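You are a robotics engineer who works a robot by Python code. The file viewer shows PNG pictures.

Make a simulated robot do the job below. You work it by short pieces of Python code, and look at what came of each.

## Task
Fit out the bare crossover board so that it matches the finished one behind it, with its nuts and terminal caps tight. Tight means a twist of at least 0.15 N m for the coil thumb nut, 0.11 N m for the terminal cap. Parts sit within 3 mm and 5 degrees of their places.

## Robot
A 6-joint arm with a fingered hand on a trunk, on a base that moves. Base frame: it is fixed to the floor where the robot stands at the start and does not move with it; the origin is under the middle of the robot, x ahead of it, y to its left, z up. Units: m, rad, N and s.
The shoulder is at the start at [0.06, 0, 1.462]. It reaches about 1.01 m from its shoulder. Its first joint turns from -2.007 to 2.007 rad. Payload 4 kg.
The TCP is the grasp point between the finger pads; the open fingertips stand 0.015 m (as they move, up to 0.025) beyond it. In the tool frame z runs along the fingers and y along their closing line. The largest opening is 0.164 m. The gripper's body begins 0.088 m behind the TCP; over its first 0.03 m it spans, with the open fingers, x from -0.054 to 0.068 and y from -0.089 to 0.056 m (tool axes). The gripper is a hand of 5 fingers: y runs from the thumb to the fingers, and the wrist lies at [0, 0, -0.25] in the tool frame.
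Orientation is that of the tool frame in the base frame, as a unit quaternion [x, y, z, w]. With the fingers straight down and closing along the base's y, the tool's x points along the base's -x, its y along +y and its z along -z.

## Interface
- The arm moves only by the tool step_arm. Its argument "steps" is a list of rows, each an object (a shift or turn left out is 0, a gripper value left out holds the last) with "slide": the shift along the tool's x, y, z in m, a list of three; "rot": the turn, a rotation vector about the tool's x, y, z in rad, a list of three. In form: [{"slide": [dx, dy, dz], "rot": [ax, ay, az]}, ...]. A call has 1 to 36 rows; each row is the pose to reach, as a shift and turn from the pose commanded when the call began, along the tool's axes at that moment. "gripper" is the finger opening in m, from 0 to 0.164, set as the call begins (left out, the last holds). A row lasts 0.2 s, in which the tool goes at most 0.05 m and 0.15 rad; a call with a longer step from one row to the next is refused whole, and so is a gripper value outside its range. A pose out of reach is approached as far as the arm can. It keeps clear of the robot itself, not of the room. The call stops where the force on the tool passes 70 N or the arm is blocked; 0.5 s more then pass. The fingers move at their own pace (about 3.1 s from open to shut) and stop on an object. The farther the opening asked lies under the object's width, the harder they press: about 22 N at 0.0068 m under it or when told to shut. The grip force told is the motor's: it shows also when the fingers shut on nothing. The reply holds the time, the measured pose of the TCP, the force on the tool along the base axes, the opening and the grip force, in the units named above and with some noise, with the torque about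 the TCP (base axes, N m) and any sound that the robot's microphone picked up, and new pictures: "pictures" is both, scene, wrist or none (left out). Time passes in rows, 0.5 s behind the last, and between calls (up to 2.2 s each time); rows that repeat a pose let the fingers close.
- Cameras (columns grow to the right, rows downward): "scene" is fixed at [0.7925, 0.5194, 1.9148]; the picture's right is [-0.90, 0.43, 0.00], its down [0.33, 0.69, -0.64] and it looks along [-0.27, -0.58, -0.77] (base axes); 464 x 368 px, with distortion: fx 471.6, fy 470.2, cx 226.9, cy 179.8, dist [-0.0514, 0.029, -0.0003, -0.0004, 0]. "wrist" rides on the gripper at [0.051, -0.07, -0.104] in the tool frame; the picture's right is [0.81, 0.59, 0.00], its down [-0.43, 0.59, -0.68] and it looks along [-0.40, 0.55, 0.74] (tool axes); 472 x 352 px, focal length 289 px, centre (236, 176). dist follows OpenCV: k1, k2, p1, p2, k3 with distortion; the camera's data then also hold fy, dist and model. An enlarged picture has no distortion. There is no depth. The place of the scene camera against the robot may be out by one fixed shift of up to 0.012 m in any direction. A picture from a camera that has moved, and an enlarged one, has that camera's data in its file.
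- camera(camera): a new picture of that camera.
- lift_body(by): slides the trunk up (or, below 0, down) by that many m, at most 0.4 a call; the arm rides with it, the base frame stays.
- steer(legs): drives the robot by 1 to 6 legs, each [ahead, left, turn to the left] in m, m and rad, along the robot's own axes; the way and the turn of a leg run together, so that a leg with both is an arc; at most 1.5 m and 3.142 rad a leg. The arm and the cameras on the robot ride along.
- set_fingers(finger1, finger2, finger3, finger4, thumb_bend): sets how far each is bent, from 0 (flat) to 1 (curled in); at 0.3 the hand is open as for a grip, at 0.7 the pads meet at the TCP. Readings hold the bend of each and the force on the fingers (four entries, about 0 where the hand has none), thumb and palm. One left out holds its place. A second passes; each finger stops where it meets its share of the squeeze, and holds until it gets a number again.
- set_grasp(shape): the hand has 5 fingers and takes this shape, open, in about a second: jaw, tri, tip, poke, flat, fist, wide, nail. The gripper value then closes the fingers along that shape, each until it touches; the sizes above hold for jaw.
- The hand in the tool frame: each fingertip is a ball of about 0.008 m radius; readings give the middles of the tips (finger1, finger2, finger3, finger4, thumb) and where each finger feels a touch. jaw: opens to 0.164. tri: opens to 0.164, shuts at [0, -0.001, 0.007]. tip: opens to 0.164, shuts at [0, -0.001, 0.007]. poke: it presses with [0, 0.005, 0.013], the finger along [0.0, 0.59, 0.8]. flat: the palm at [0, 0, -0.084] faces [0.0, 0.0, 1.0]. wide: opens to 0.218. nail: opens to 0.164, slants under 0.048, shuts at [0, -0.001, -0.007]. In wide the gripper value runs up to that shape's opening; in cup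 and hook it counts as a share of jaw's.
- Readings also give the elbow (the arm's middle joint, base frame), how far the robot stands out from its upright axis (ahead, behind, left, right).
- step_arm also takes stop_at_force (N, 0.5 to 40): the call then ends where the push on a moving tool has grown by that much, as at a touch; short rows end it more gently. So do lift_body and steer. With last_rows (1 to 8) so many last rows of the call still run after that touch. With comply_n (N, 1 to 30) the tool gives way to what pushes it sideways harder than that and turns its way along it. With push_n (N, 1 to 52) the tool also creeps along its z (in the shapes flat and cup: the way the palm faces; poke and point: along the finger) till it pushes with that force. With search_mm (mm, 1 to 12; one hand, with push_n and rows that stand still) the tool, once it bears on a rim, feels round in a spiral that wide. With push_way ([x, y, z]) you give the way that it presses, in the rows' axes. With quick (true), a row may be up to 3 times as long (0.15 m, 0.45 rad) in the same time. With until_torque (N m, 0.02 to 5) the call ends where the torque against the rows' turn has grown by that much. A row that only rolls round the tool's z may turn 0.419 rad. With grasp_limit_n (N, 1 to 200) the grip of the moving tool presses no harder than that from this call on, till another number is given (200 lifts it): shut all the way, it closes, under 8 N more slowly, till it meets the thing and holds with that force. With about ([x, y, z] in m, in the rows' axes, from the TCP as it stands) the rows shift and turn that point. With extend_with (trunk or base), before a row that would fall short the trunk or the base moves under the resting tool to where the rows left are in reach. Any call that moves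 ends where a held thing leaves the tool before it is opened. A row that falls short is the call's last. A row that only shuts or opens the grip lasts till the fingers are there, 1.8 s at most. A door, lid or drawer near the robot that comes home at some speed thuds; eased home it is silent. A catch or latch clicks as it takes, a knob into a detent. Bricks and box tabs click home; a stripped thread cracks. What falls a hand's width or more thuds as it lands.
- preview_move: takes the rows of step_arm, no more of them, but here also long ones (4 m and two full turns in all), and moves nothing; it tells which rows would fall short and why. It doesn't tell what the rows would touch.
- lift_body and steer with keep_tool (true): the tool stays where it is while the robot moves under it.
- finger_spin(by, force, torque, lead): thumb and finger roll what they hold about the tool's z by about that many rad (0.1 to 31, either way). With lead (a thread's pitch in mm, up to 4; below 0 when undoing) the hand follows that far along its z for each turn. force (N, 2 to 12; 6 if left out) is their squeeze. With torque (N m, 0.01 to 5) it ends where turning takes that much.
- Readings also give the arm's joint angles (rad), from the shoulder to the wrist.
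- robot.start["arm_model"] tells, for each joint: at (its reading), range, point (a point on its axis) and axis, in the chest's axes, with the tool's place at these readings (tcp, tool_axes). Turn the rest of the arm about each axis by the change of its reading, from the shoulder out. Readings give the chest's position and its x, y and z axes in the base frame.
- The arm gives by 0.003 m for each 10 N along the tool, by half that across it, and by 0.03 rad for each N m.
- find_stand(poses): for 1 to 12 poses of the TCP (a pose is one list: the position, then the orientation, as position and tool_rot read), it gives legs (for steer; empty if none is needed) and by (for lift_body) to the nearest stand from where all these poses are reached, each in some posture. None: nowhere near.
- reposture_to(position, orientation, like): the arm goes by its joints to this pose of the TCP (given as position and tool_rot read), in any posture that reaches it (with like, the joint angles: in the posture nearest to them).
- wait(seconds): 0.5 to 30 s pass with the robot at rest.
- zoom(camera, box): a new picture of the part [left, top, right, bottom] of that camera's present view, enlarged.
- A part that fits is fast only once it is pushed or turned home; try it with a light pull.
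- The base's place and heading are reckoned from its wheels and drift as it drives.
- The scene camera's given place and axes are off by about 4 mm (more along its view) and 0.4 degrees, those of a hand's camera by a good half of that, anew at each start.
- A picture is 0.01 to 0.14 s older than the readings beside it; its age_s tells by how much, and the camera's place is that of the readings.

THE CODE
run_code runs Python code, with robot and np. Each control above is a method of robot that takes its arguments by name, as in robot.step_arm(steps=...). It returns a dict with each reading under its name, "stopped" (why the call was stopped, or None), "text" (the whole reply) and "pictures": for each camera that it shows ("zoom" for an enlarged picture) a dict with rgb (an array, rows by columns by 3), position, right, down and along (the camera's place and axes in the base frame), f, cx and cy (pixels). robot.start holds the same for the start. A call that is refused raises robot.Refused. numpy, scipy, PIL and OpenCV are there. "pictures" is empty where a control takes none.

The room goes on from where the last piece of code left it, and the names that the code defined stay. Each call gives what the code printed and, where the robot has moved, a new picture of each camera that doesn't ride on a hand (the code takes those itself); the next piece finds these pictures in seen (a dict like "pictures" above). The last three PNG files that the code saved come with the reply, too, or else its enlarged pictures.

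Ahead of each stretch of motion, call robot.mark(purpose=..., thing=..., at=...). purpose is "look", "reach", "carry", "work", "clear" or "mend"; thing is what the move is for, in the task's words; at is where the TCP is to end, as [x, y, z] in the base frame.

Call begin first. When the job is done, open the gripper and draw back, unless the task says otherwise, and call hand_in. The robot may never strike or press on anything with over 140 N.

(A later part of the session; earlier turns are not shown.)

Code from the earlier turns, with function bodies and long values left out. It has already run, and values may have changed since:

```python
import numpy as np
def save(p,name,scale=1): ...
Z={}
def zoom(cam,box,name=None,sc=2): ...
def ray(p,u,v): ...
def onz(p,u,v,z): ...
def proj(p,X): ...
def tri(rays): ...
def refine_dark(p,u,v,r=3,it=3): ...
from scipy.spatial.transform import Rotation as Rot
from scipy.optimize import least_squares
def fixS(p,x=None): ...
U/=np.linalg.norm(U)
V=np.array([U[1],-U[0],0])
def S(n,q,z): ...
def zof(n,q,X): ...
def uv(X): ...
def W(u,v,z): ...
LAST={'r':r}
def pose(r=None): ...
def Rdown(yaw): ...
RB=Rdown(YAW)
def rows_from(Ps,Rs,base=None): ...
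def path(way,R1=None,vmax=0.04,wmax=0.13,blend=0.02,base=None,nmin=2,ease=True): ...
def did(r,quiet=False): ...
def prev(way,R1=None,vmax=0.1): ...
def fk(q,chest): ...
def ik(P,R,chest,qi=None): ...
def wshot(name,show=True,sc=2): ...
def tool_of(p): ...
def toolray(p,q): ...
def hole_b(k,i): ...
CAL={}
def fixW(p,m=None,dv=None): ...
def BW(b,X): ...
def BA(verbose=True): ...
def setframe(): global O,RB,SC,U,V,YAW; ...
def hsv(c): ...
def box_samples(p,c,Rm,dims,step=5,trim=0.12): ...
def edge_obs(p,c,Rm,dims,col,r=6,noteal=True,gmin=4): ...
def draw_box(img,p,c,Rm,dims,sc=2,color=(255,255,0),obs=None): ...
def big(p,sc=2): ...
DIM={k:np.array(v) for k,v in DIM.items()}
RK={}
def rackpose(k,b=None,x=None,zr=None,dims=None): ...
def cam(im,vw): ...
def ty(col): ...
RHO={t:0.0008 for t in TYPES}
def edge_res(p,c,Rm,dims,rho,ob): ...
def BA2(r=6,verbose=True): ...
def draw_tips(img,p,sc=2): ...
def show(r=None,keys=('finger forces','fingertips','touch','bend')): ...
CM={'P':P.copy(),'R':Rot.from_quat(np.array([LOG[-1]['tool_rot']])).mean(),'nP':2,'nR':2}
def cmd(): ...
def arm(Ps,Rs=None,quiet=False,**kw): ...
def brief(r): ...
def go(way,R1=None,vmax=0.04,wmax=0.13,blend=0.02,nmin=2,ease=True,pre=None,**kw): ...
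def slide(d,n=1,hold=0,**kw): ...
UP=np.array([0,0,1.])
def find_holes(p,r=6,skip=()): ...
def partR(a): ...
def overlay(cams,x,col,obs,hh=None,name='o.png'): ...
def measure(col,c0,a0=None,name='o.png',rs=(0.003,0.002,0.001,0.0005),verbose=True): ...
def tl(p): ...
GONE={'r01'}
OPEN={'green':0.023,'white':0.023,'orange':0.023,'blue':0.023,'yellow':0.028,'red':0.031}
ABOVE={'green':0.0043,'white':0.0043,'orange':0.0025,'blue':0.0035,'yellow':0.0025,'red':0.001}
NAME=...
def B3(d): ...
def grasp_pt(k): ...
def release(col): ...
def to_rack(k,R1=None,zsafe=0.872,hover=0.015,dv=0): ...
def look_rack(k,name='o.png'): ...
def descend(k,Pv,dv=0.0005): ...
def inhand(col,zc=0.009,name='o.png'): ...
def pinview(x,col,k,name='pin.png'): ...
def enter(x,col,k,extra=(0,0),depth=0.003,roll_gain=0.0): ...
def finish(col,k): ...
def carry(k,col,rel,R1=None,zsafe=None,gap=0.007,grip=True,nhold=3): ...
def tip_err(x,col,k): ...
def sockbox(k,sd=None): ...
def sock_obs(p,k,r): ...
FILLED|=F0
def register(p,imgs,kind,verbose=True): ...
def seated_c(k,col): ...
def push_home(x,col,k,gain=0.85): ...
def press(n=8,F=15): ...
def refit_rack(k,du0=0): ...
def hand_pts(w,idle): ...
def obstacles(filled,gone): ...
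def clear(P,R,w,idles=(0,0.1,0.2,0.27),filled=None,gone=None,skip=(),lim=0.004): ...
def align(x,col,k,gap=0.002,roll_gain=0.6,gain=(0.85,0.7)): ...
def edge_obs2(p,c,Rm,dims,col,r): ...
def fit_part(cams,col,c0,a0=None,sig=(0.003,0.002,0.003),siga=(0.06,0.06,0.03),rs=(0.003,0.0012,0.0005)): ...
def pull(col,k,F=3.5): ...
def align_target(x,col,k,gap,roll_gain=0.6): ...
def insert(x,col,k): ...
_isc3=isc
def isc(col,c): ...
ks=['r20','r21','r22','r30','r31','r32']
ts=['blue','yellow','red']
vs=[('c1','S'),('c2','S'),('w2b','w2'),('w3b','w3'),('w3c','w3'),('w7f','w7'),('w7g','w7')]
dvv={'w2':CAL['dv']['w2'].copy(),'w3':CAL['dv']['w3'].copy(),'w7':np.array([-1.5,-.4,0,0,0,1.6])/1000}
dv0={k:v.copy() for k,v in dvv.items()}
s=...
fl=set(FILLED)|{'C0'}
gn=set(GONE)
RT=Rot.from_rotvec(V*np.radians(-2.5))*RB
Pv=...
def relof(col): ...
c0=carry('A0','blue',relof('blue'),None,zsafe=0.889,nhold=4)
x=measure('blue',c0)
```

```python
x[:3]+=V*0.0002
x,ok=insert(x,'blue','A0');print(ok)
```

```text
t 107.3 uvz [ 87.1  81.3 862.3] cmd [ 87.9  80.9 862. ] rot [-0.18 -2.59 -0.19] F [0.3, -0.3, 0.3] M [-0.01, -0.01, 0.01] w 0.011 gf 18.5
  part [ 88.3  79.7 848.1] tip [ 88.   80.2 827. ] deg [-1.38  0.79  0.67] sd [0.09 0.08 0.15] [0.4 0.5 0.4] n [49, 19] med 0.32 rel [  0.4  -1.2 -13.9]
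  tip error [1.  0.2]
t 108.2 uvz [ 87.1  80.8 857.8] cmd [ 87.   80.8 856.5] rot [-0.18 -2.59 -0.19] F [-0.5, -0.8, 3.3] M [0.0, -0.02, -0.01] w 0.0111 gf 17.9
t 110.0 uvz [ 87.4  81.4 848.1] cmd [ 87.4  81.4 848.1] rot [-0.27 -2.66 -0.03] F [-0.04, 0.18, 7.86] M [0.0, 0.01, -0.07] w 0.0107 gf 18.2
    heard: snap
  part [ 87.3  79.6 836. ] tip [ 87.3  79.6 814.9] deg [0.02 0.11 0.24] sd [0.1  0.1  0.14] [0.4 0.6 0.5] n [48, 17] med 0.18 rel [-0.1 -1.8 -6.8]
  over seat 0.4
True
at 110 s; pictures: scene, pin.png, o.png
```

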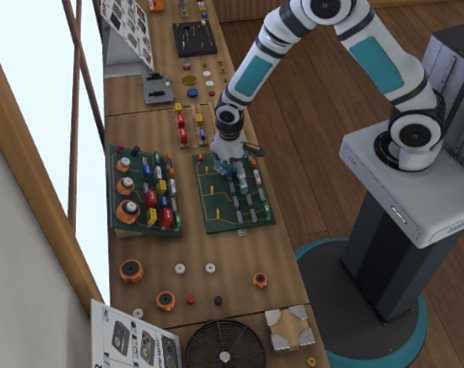

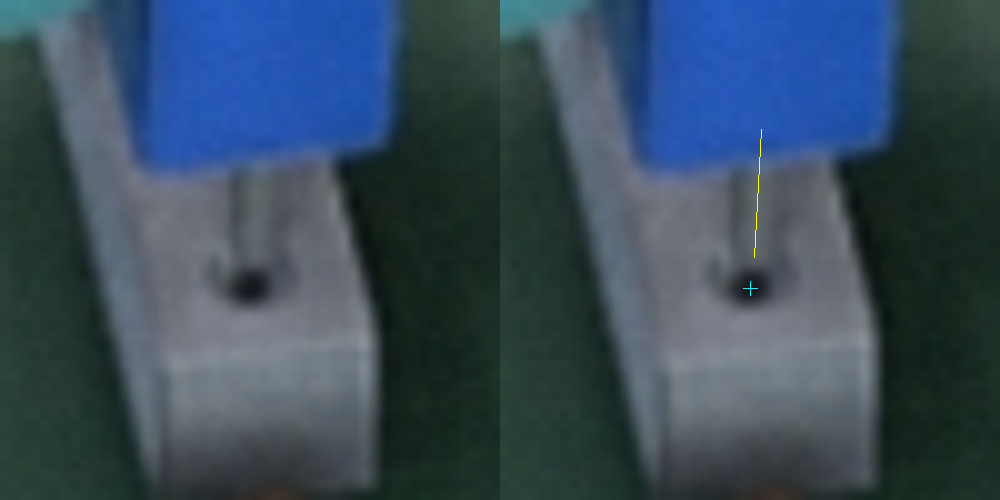

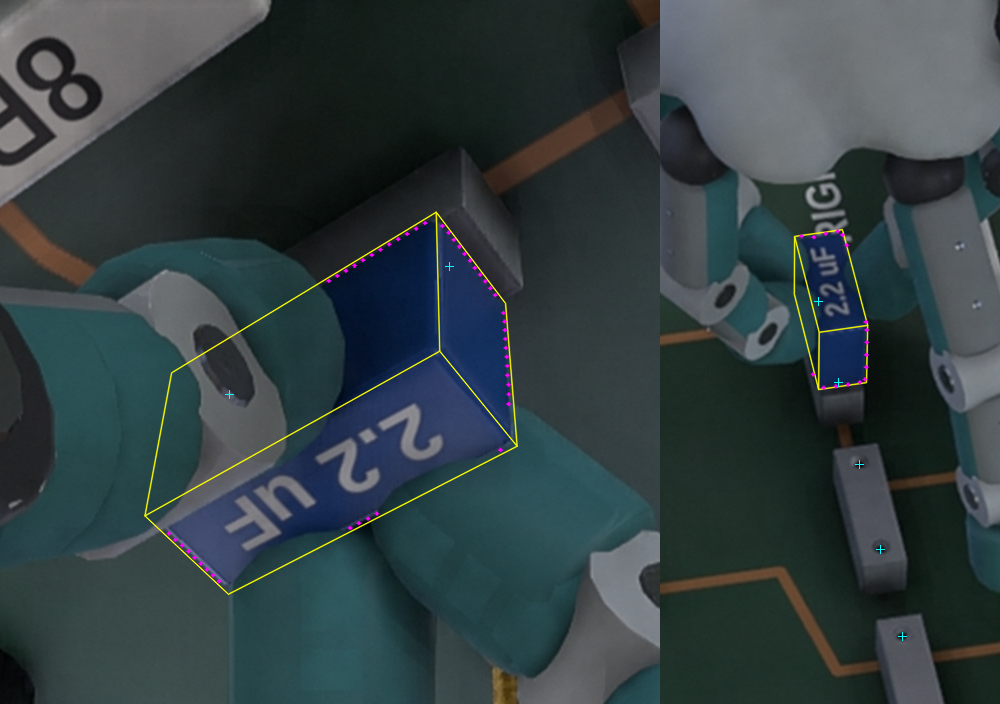

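```python
RT=Rot.from_rotvec(V*np.radians(-0.5))*RB
if finish('blue','A0'):
    to_rack('r22',RT,zsafe=0.880);Pv,Rv=look_rack('r22')
```

```text
t 110.7 uvz [ 88.1  81.1 850. ] cmd [ 87.7  81.3 849.9] rot [-0.18 -2.59 -0.03] F [1.2, -1.3, -1.2] M [-0.01, -0.03, 0.01] w 0.0103 gf 18.3
at 111 s; pictures: scene
```

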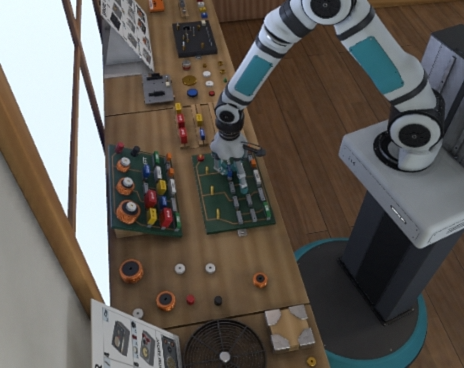

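```python
r=slide([0,0,0.0012],n=1,hold=1);print(r['ft_force'])
x=measure('blue',seated_c('A0','blue'),verbose=False);print((x[2]-seated_c('A0','blue')[2])*1000)
```

```text
t 111.2 uvz [ 88.1  80.8 850.2] cmd [ 87.7  81.3 851.1] rot [-0.18 -2.59 -0.03] F [2.3, -0.5, -3.1] M [0.01, -0.05, -0.02] w 0.0103 gf 18.0
[2.3, -0.5, -3.1]
  part [ 87.3  79.2 835.9] tip [ 87.2  79.8 814.8] deg [-1.61  0.29  0.03] sd [0.1  0.1  0.16] [0.5 0.6 0.5] n [47, 19] med 0.31 rel [ -0.4  -2.1 -15.2]
0.290244873613954
at 111 s; pictures: scene, o.png
```

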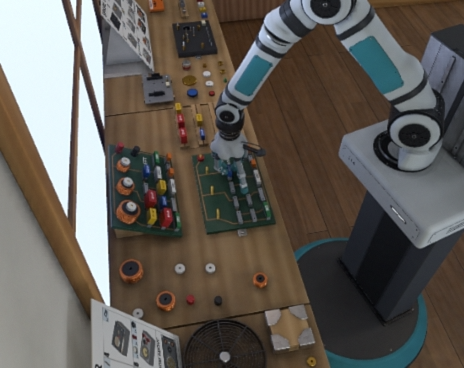

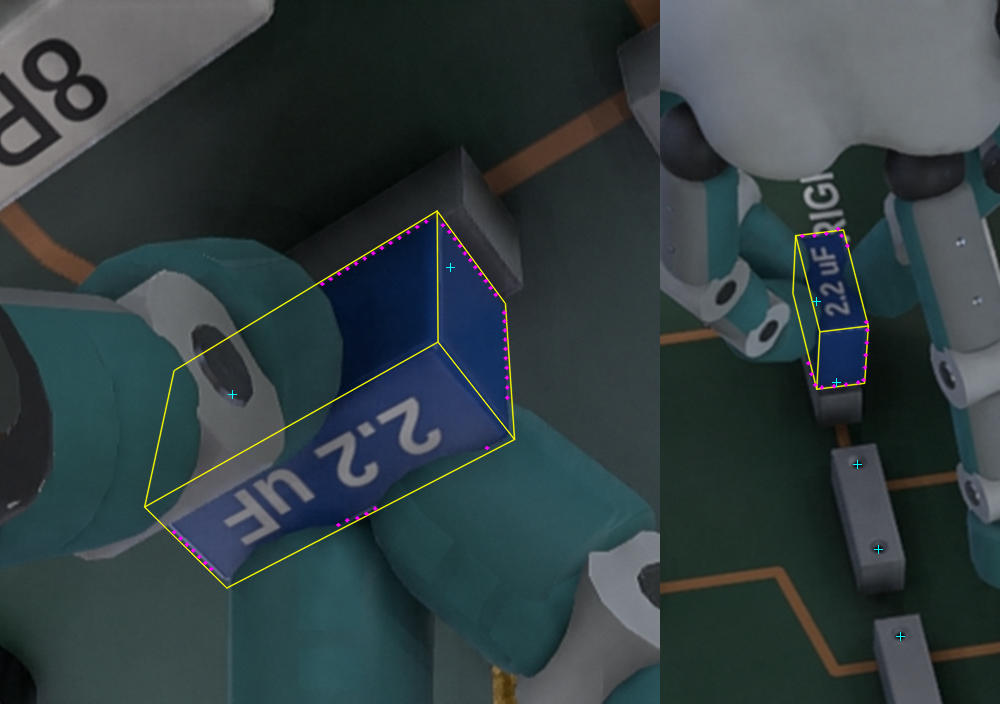

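```python
def pull(col,k,F=3.5):
    fz=LAST['r']['ft_force'][2]
    return slide([0,0,(fz+F)*0.00048],n=2,hold=1)
FILLED.add('A0');release('blue')
to_rack('r22',RT,zsafe=0.880);Pv,Rv=look_rack('r22')
```

```text
t 113.5 uvz [ 88.1  80.8 850.3] cmd [ 87.9  81.1 850.8] rot [-0.18 -2.59 -0.03] F [0.48, 0.13, 0.37] M [0.01, 0.01, 0.01] w 0.0227 gf 0.0
t 115.7 uvz [-92.4 132.7 854.8] cmd [-91.6 134.6 855.3] rot [ 0.35 -0.45 -0.03] F [1.3, 0.3, 0.1] M [0.05, 0.02, 0.04] w 0.0222 gf 0.0
  vis TCP (array([-92.5, 132.1, 855.2]), array([ 0.61, -0.37,  0.25])) to go [  0.7   1.7 -15.1] dv [ 0.2 -1.5 -1.2  2.9 -0.   0.9] n 162 med 0.16
at 116 s; pictures: scene, o.png
```

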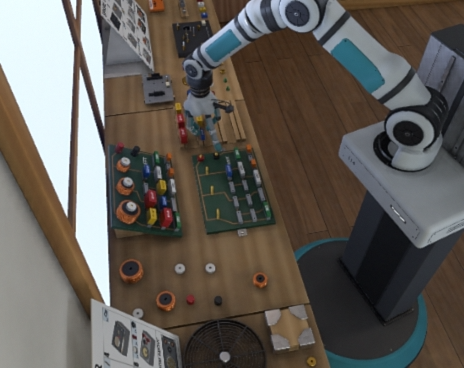

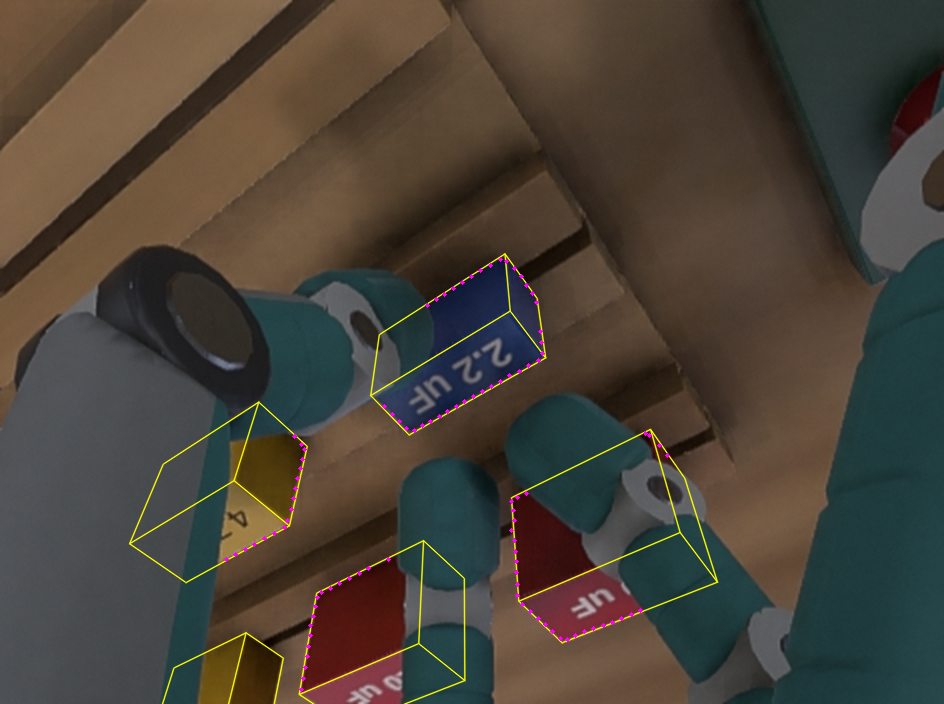

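```python
descend('r22',Pv,dv=0.0);GONE.add('r22')
c0=carry('B3','blue',relof('blue')+V*0.0005,None,zsafe=0.892,nhold=3);show()
x=measure('blue',c0);pinview(x,'blue','B3')
```

```text
t 116.7 uvz [-91.9 136.2 841.4] cmd [-91.1 136.3 840.5] rot [ 0.35 -0.45 -0.03] F [-0.3, 0.6, 0.2] M [-0.01, -0.01, -0.02] w 0.0222 gf 0.0
  rows 16
t 121.7 uvz [198.   41.  867.9] cmd [197.6  40.9 866.9] rot [ 0.33 -0.62 -0.03] F [-0.7, 0.4, -0.6] M [-0.03, 0.0, -0.01] w 0.0106 gf 18.0
    finger forces [0.1, 9.7, 11.6, 0.0, 20.1, 0.0]
    fingertips [[0.0891, -0.0296, 0.0045], [0.0073, 0.0103, 0.005], [-0.007, 0.0101, 0.0059], [-0.0888, -0.0293, 0.0046], [0.0001, -0.0119, 0.0064]]
    touch [None, [0.0068, 0.0066, 0.0062], [-0.0064, 0.0049, 0.0049], None, [-0.0006, -0.0087, 0.0065]]
    bend [0.27, 0.68, 0.68, 0.28, 0.68]
  reg W [3, 9] 283 [ 0.07 -1.99 -0.28 -3.45 -0.09  1.22] med 0.08
  reg S [9] 0 [-0.02 -0.16 -0.04  0.    0.    0.  ] med 0.09
  part [198.1  40.3 853.1] tip [198.2  40.6 832. ] deg [-1.   -0.16 -1.03] sd [0.07 0.08 0.13] [0.4 0.5 0.4] n [44, 22] med 0.2 rel [  0.5  -0.6 -13.8]
at 122 s; pictures: scene, o.png, pin.png
```

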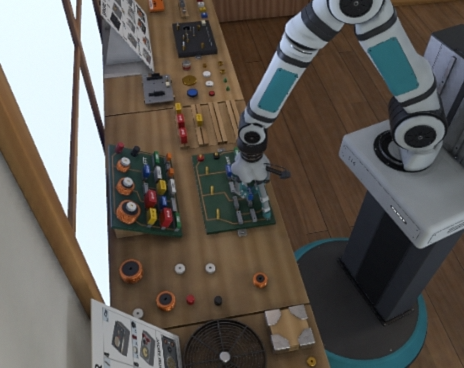

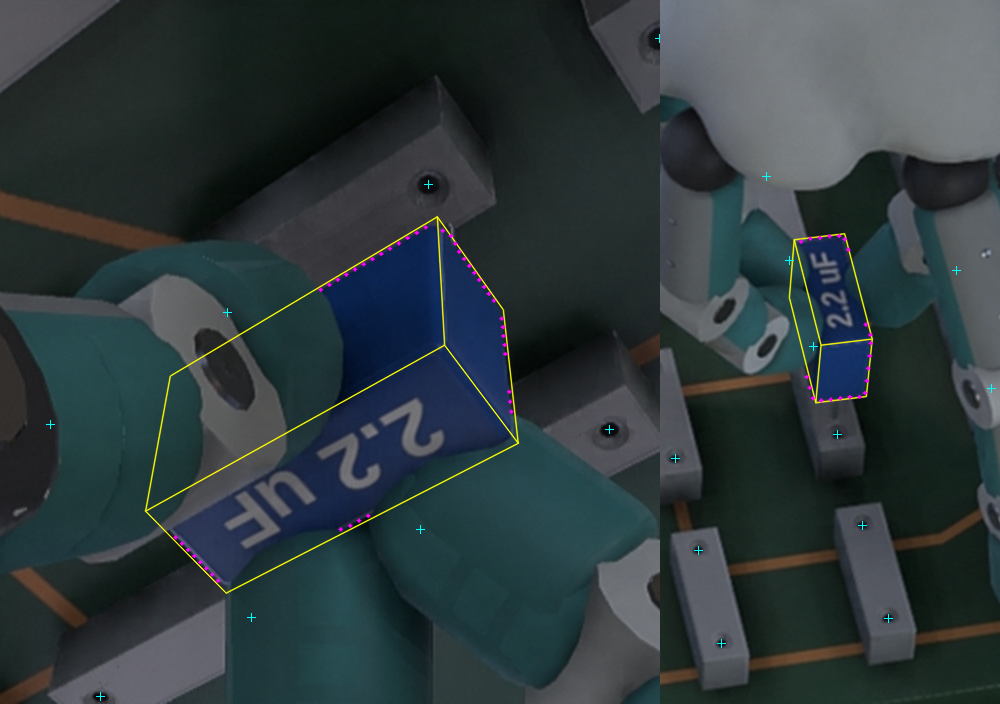

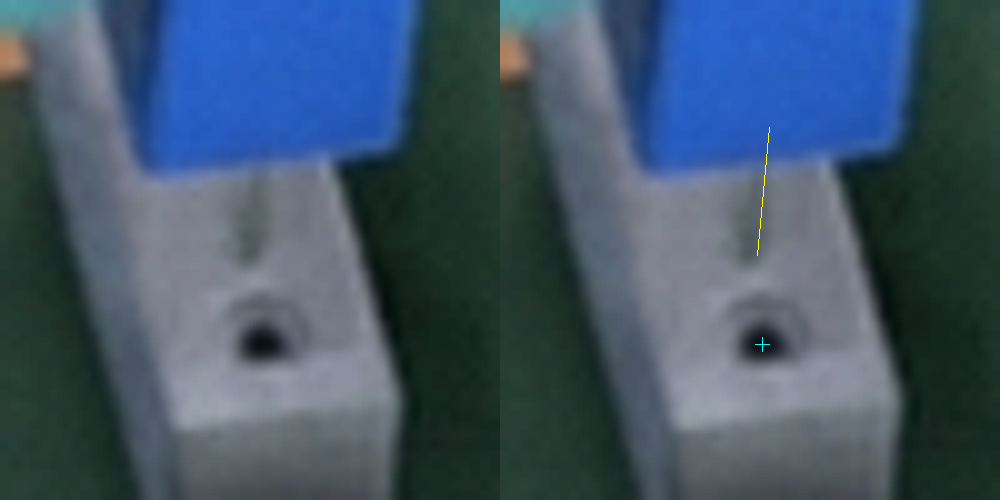

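```python
x[:3]+=V*0.0003
x,ok=insert(x,'blue','B3');print(ok)
```

```text
t 122.6 uvz [196.8  40.7 861.7] cmd [196.7  40.4 861.5] rot [ 0.49 -0.64  0.96] F [-0.7, 0.4, -0.5] M [0.0, 0.03, -0.02] w 0.0105 gf 18.1
  part [196.9  39.2 847.3] tip [196.7  39.6 826.2] deg [-1.17  0.44  0.44] sd [0.08 0.08 0.14] [0.4 0.5 0.4] n [47, 21] med 0.28 rel [  0.2  -1.2 -14.2]
  tip error [-0.3 -0.4]
t 123.4 uvz [197.7  39.  858.1] cmd [196.9  40.7 856.8] rot [ 0.33 -0.62  1.12] F [0.5, -0.1, 3.4] M [0.0, -0.01, 0.02] w 0.0106 gf 18.3
t 125.1 uvz [197.2  41.5 849.6] cmd [197.2  41.5 849.6] rot [ 0.33 -0.62  1.12] F [0.55, 0.01, 7.27] M [-0.04, 0.03, 0.0] w 0.0107 gf 17.7
    heard: snap
  part [197.2  39.3 836. ] tip [197.1  39.6 815. ] deg [-0.9   0.27 -0.  ] sd [0.07 0.07 0.13] [0.4 0.5 0.4] n [47, 20] med 0.23 rel [ 0.  -2.2 -7.9]
  over seat 0.46
True
at 125 s; pictures: scene, pin.png, o.png
```

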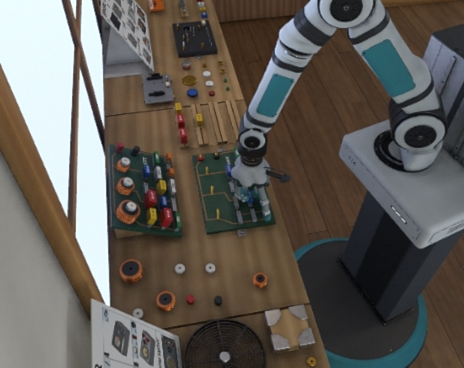

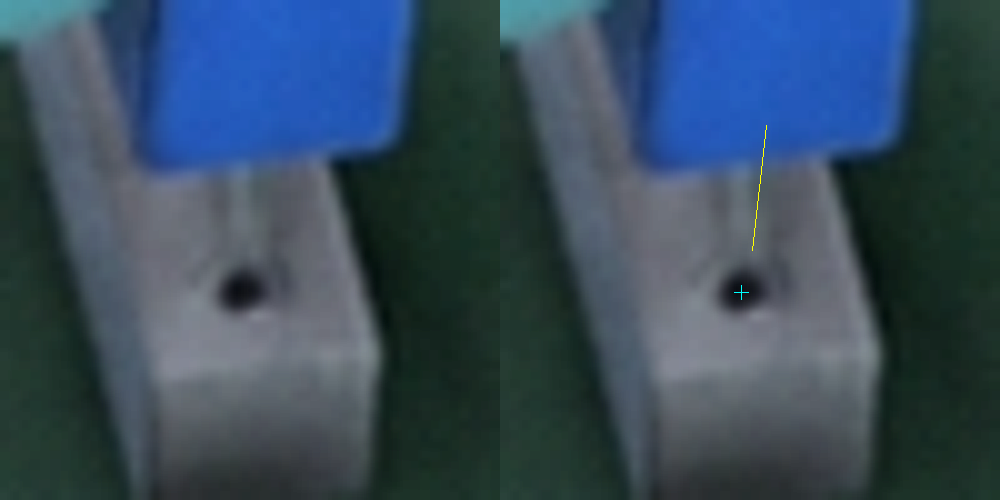

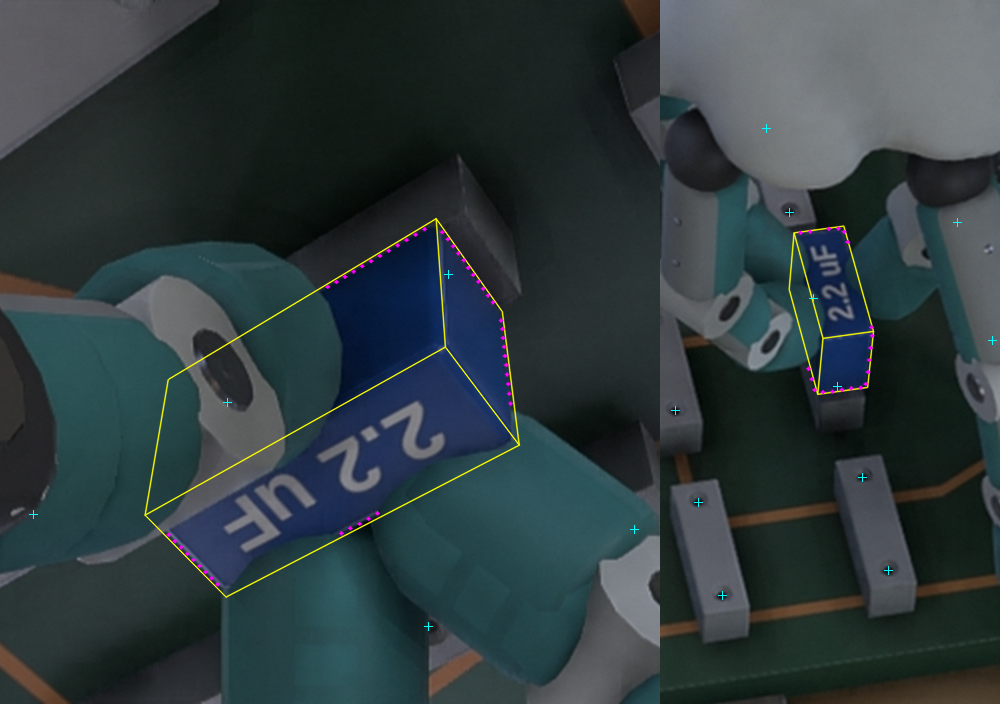

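```python
if finish('blue','B3'):
    to_rack('r21',RB,zsafe=0.882);Pv,Rv=look_rack('r21')
```

```text
t 125.9 uvz [197.1  40.1 851.1] cmd [197.2  41.5 852.1] rot [ 0.26 -0.52  1.12] F [2.0, 0.5, -6.6] M [0.01, -0.09, -0.01] w 0.0102 gf 18.2
t 128.7 uvz [197.5  39.8 851.4] cmd [197.3  40.6 851.7] rot [ 0.42 -0.55  0.96] F [0.6, -0.46, -0.39] M [0.03, 0.03, -0.03] w 0.024 gf 0.0
t 131.9 uvz [-157.8  137.3  859.4] cmd [-158.7  135.9  859.4] rot [-0.14  0.18  0.14] F [-1.0, -0.7, 0.1] M [0.0, 0.02, 0.02] w 0.0288 gf 0.1
  vis TCP (array([-159.5,  134.8,  859.4]), array([0.21, 0.16, 0.41])) to go [ -0.1  -1.  -15.5] dv [-1.1 -0.7 -0.7 -0.1 -3.2  2. ] n 217 med 0.26
at 132 s; pictures: scene, o.png
```

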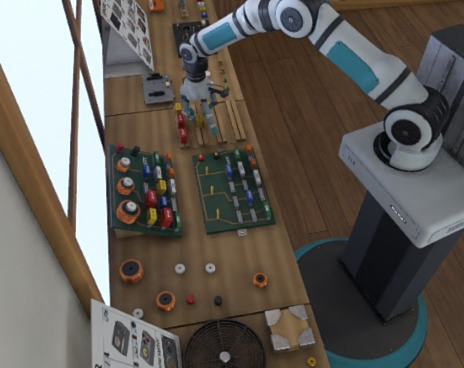

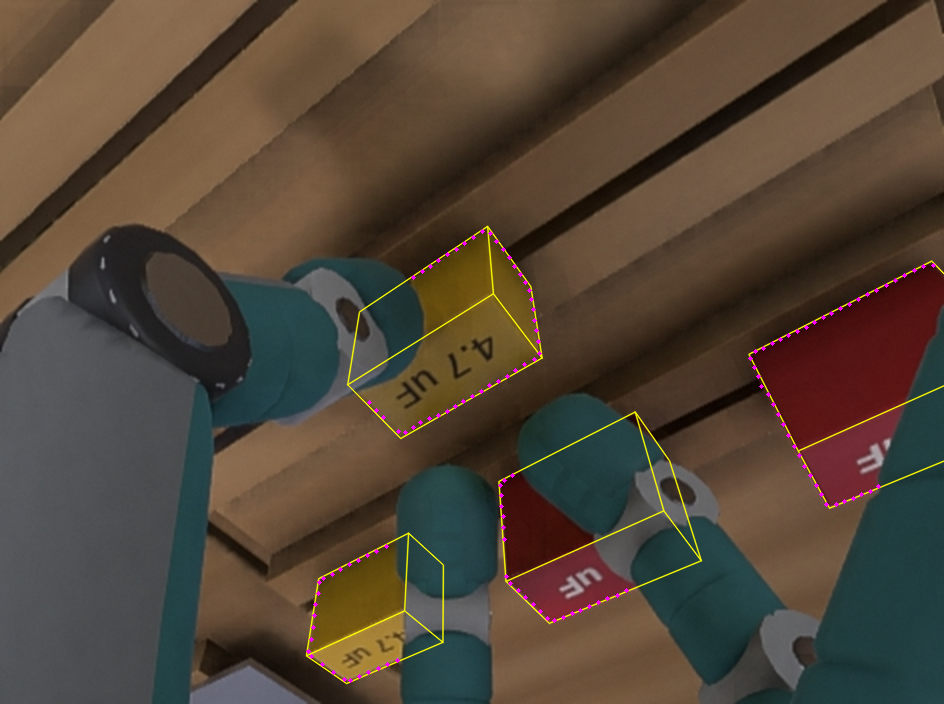

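```python
descend('r21',Pv,dv=0.0005);GONE.add('r21')
c0=carry('A3','yellow',relof('yellow'),RB,zsafe=0.896,nhold=4);show()
x=measure('yellow',c0);pinview(x,'yellow','A3')
```

```text
t 133.3 uvz [-160.4  135.   845.5] cmd [-159.2  135.3  844.3] rot [-0.07  0.09  0.14] F [-0.3, -0.2, 0.3] M [0.0, 0.0, 0.0] w 0.0288 gf 0.1
  rows 20
t 138.9 uvz [251.   79.9 873.1] cmd [252.1  81.  871.1] rot [-0.07  0.09  0.14] F [0.2, -0.4, -0.2] M [0.05, 0.0, 0.03] w 0.0176 gf 17.8
    finger forces [0.0, 9.5, 9.9, 0.1, 19.2, 0.1]
    fingertips [[0.0996, -0.0324, -0.0008], [0.0081, 0.011, 0.0059], [-0.0081, 0.0104, 0.0046], [-0.0962, -0.0304, 0.0035], [-0.0001, -0.0156, 0.0063]]
    touch [None, [0.0075, 0.0058, 0.0061], [-0.0082, 0.0059, 0.0059], None, [-0.0002, -0.0114, 0.0049]]
    bend [0.17, 0.68, 0.68, 0.2, 0.65]
  reg W [1, 3] 115 [-0.26 -1.12 -1.72 -0.25 -0.24  0.1 ] med 0.08
  reg S [2] 0 [ 0.09 -0.14 -0.04  0.    0.    0.  ] med 0.2
  part [251.7  79.  856.5] tip [251.4  80.4 833.1] deg [-3.37  0.76  0.07] sd [0.05 0.07 0.11] [0.2 0.4 0.3] n [47, 30] med 0.13 rel [ -0.4  -2.  -14.6]
at 139 s; pictures: scene, o.png, pin.png
```

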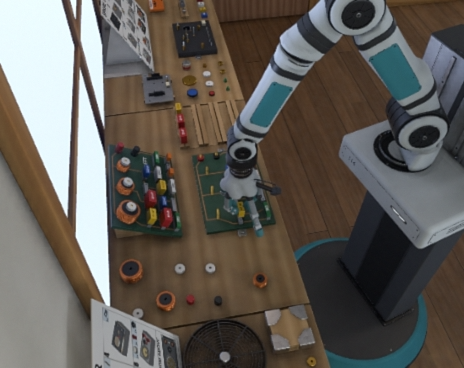

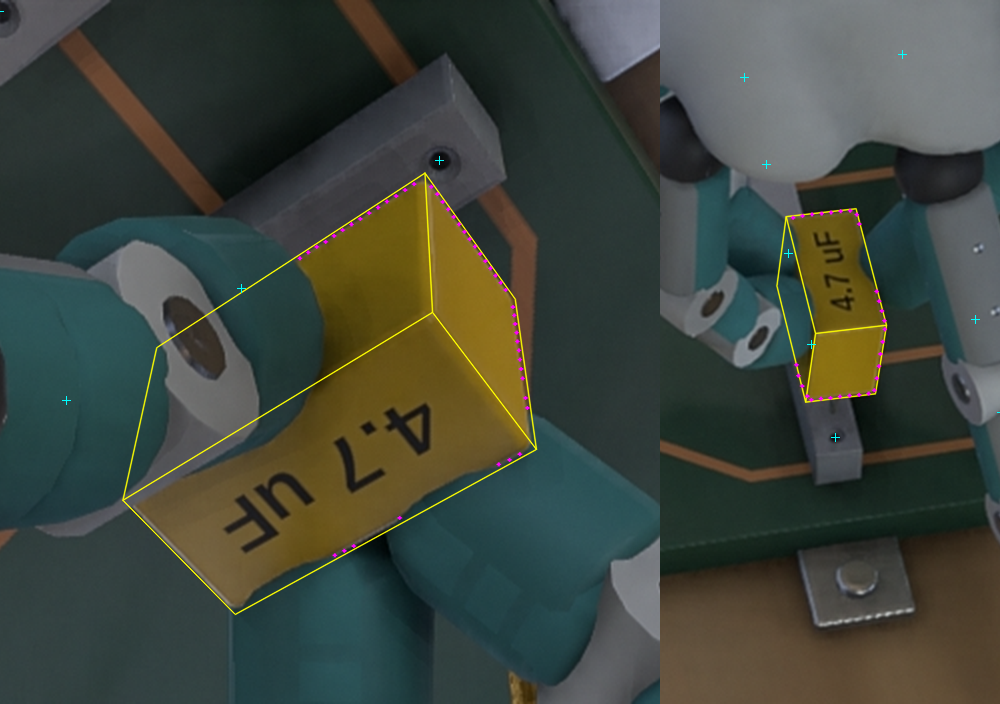

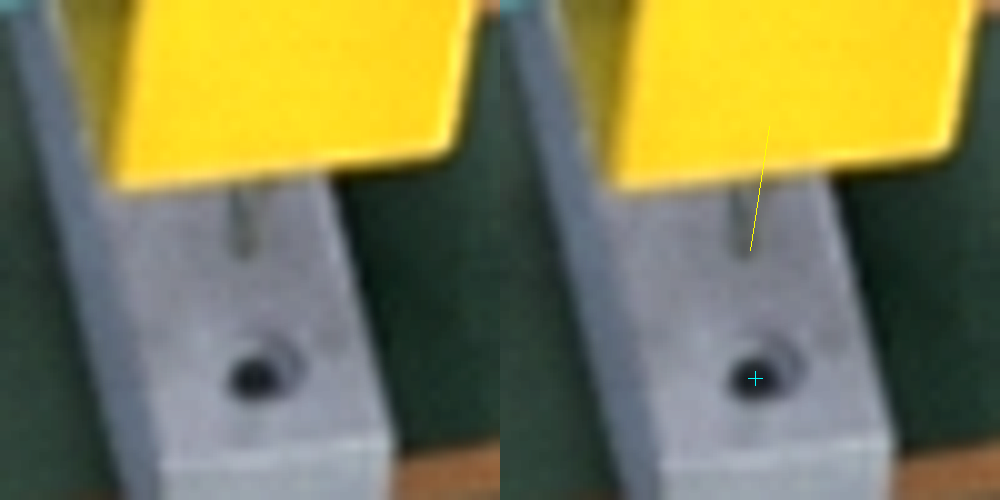

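```python
def insert(x,col,k,roll_gain=0.9):
    c,a=align(x,col,k,roll_gain=roll_gain);x=measure(col,c,a,verbose=False);pinview(x,col,k)
    e=tip_err(x,col,k);print('  tip error',e.round(2))
    if np.abs(e).max()>2.0 or abs(np.degrees(x[5]))>2 or np.abs(np.degrees(x[3:5])).max()>4: return x,False
    return push_home(x,col,k)
x,ok=insert(x,'yellow','A3');print(ok)
```

```text
t 139.7 uvz [251.8  82.3 865.5] cmd [252.4  82.6 864.7] rot [ 2.93 -0.06  0.13] F [-0.6, -1.1, -0.2] M [-0.03, -0.02, 0.0] w 0.0176 gf 17.8
  part [251.7  79.7 850.8] tip [251.4  79.9 827.3] deg [-0.35  0.74  0.04] sd [0.06 0.06 0.12] [0.2 0.3 0.3] n [52, 30] med 0.15 rel [ -0.7  -2.9 -13.9]
  tip error [-0.6 -0.1]
t 140.6 uvz [252.   81.1 861. ] cmd [252.9  82.8 859. ] rot [ 2.93 -0.06  0.13] F [-0.7, -0.8, 5.8] M [0.01, 0.04, -0.01] w 0.0176 gf 18.0
False
at 141 s; pictures: scene, o.png, pin.png
```

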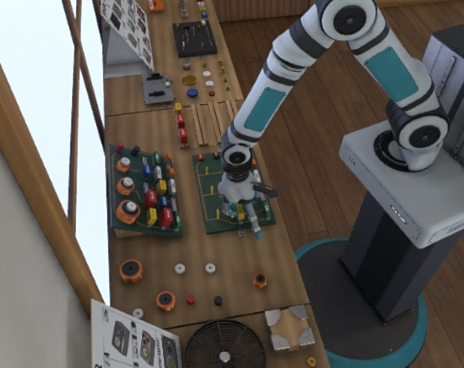

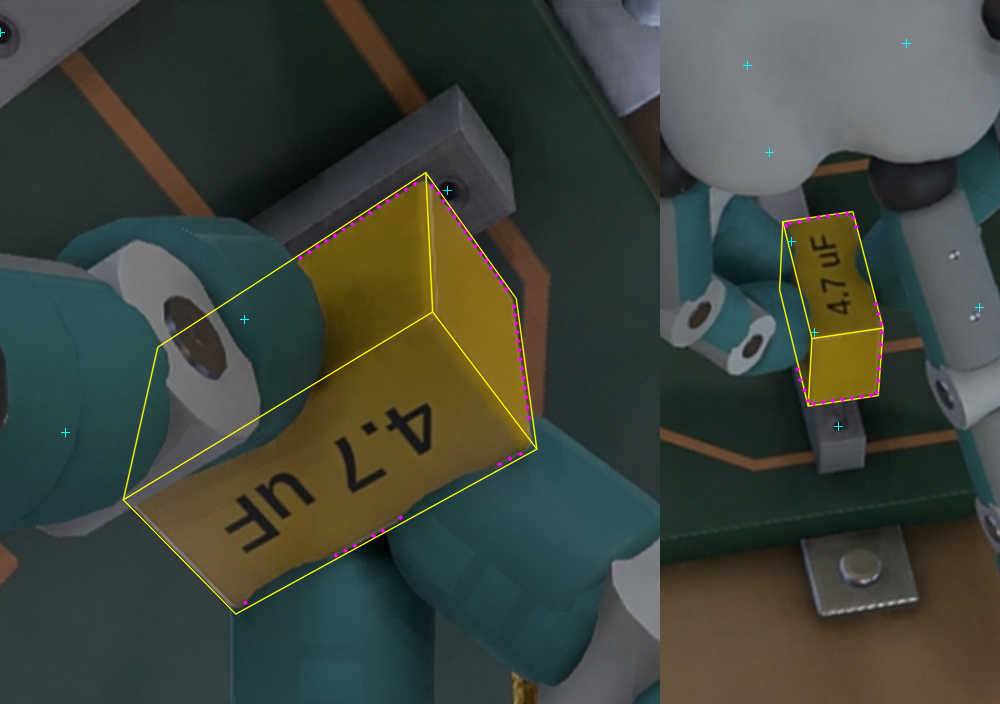

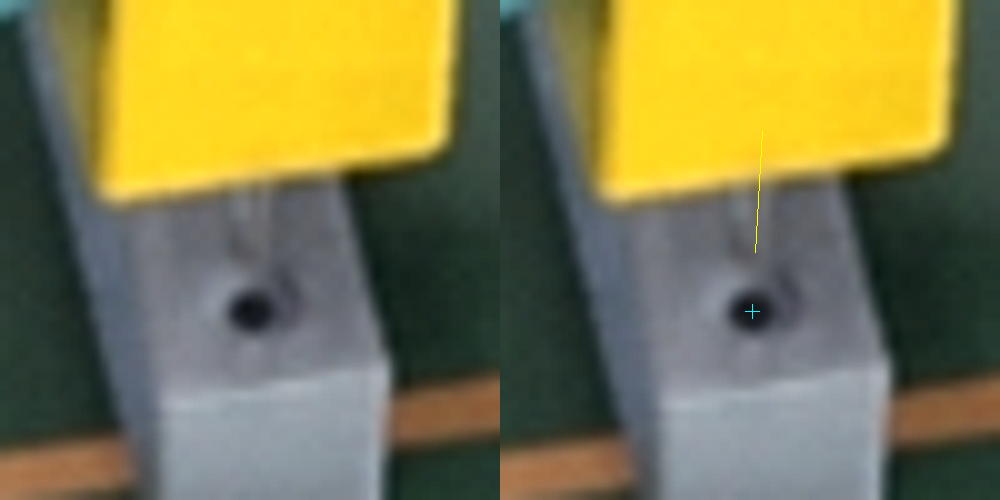

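```python
x=measure('yellow',x[:3]-UP*0.004);pinview(x,'yellow','A3')
```

```text
reg W [1, 2] 116 [ 0.89 -0.41 -1.17  0.03 -0.38 -0.38] med 0.07
  reg S [1] 0 [ 0.13 -0.06 -0.01  0.    0.    0.  ] med 0.02
  part [253.2  79.7 847.1] tip [253.2  79.9 823.6] deg [-0.5   0.15 -0.02] sd [0.06 0.07 0.13] [0.3 0.3 0.3] n [52, 28] med 0.17 rel [  0.3  -3.1 -11.9]
at 141 s; pictures: o.png, pin.png
```

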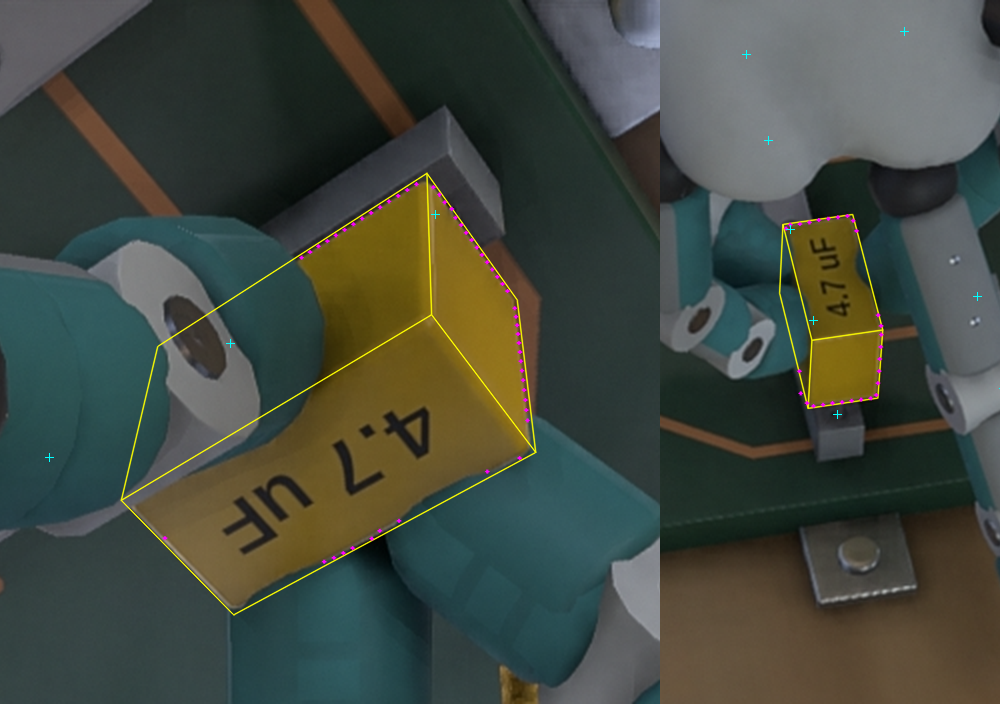

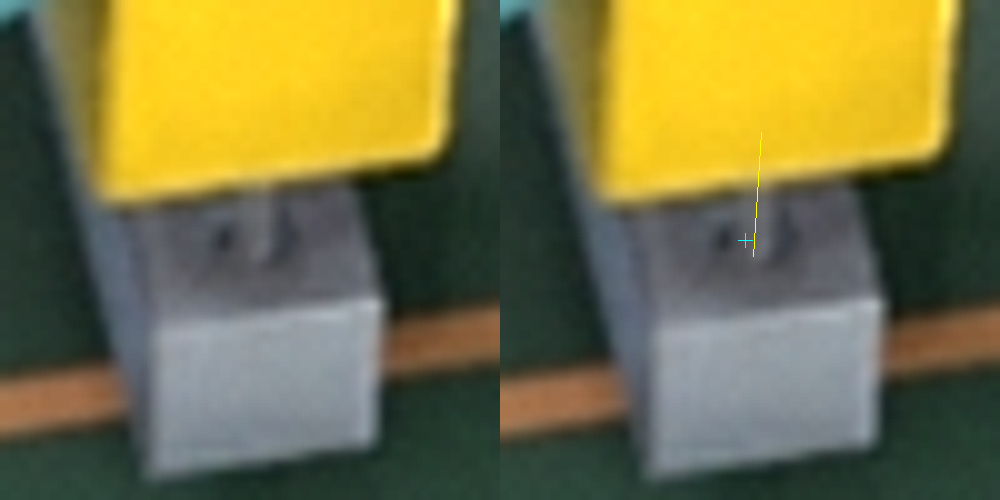

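```python
robot.mark(purpose='mend',thing=NAME['yellow'],at=list(CM['P']-U*0.0012))
P=CM['P'];D=B3([-0.0012,0.0002,0])
arm([P+D*0.5+UP*0.0013,P+D+UP*0.0013,P+D-UP*0.0008])
x=measure('yellow',x[:3]-UP*0.001-U*0.001);pinview(x,'yellow','A3')
```

```text
t 141.5 uvz [252.5  82.4 859.7] cmd [251.7  83.  858.2] rot [ 2.93 -0.06  0.13] F [-0.6, 0.2, 3.6] M [0.01, 0.0, 0.0] w 0.0177 gf 18.0
  reg W [1, 2] 121 [ 0.46 -1.74  0.31 -0.13 -0.99 -2.31] med 0.09
  reg S [1] 0 [ 0.12 -0.06 -0.01  0.    0.    0.  ] med 0.02
  part [252.4  79.6 845.7] tip [252.4  79.8 822.1] deg [-0.47 -0.11 -0.04] sd [0.05 0.07 0.12] [0.3 0.4 0.3] n [48, 29] med 0.16 rel [  0.7  -3.4 -12.5]
at 142 s; pictures: scene, o.png, pin.png
```

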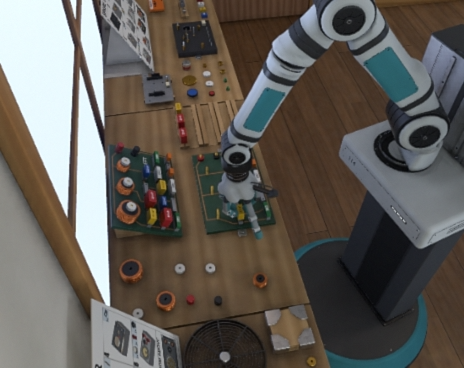

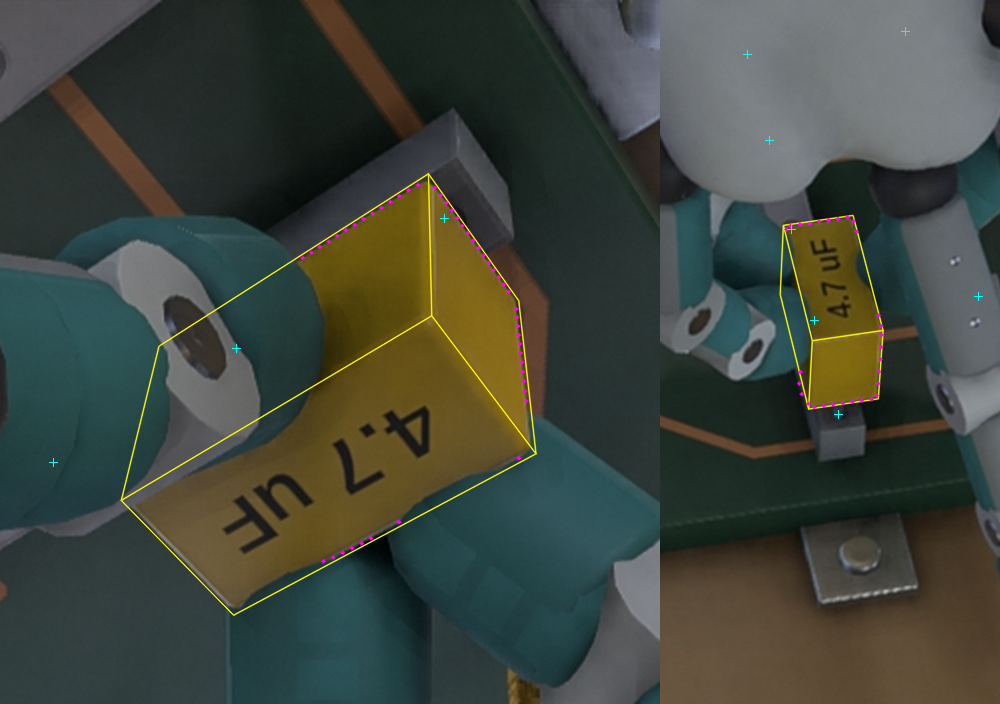

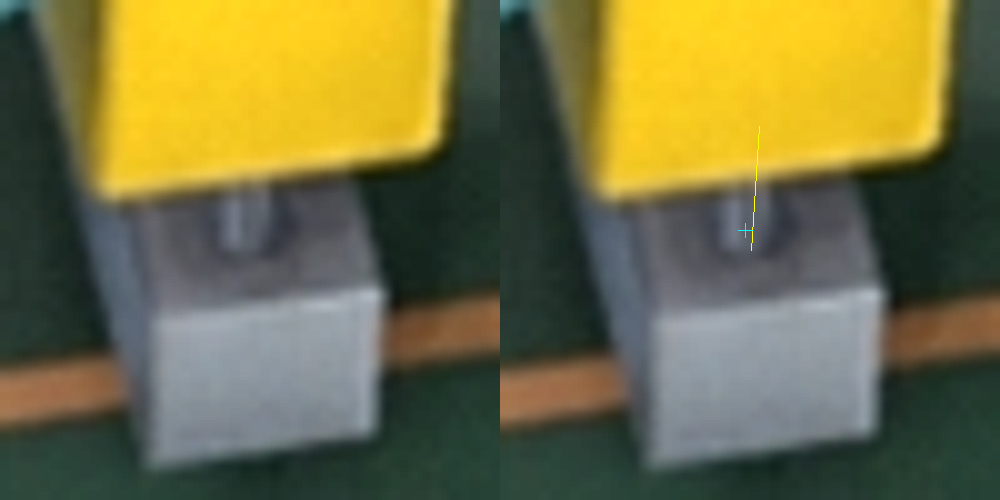

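```python
robot.mark(purpose='work',thing=NAME['yellow'],at=list(CM['P']-UP*0.007))
r=press();x=measure('yellow',seated_c('A3','yellow'),verbose=False);print((x[2]-seated_c('A3','yellow')[2])*1000)
```

```text
t 143.3 uvz [252.   81.4 851.6] cmd [252.   81.4 851.6] rot [ 2.93 -0.06  0.13] F [0.02, -0.15, 8.45] M [0.02, 0.04, -0.03] w 0.018 gf 17.7
    heard: snap
  part [252.3  79.9 837.9] tip [252.3  80.  814.4] deg [-0.08  0.07  0.08] sd [0.06 0.07 0.13] [0.3 0.4 0.3] n [54, 28] med 0.15 rel [ 0.3 -1.5 -8.7]
-0.1057635254754219
at 143 s; pictures: scene, o.png
```

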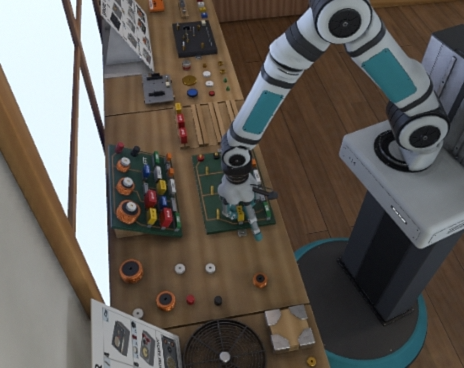

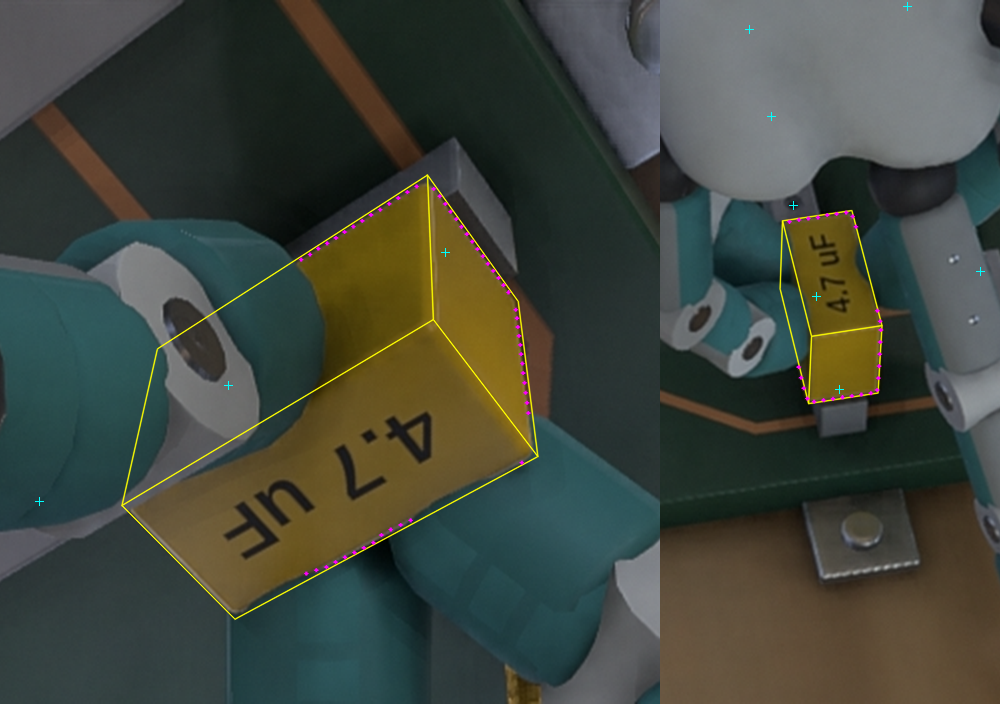

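```python
if finish('yellow','A3'):
    to_rack('r30',RB,zsafe=0.888,dv=0.001);Pv,Rv=look_rack('r30')
```

```text
t 144.0 uvz [251.2  81.5 853.9] cmd [252.   81.4 854. ] rot [ 2.96  0.1  -0.03] F [1.3, 0.4, -3.2] M [0.01, -0.07, 0.02] w 0.0178 gf 18.0
t 145.5 uvz [251.   81.2 854.9] cmd [251.5  81.3 854.4] rot [ 3.02  0.01 -0.03] F [0.87, 0.24, -1.05] M [0.04, -0.01, 0.02] w 0.0272 gf 0.0
t 149.8 uvz [-227.5  200.3  861.5] cmd [-227.2  199.   860.1] rot [0.09 0.07 0.23] F [0.0, 0.6, -0.9] M [-0.01, 0.02, 0.03] w 0.0274 gf 0.1
  vis TCP (array([-227. ,  198.4,  858.1]), array([-0.01, -1.3 ,  0.03])) to go [ -0.5  -2.4 -14.2] dv [ -1.2   0.1  -1.3 -23.9  -0.8  -4.5] n 129 med 0.33
at 150 s; pictures: scene, o.png
```

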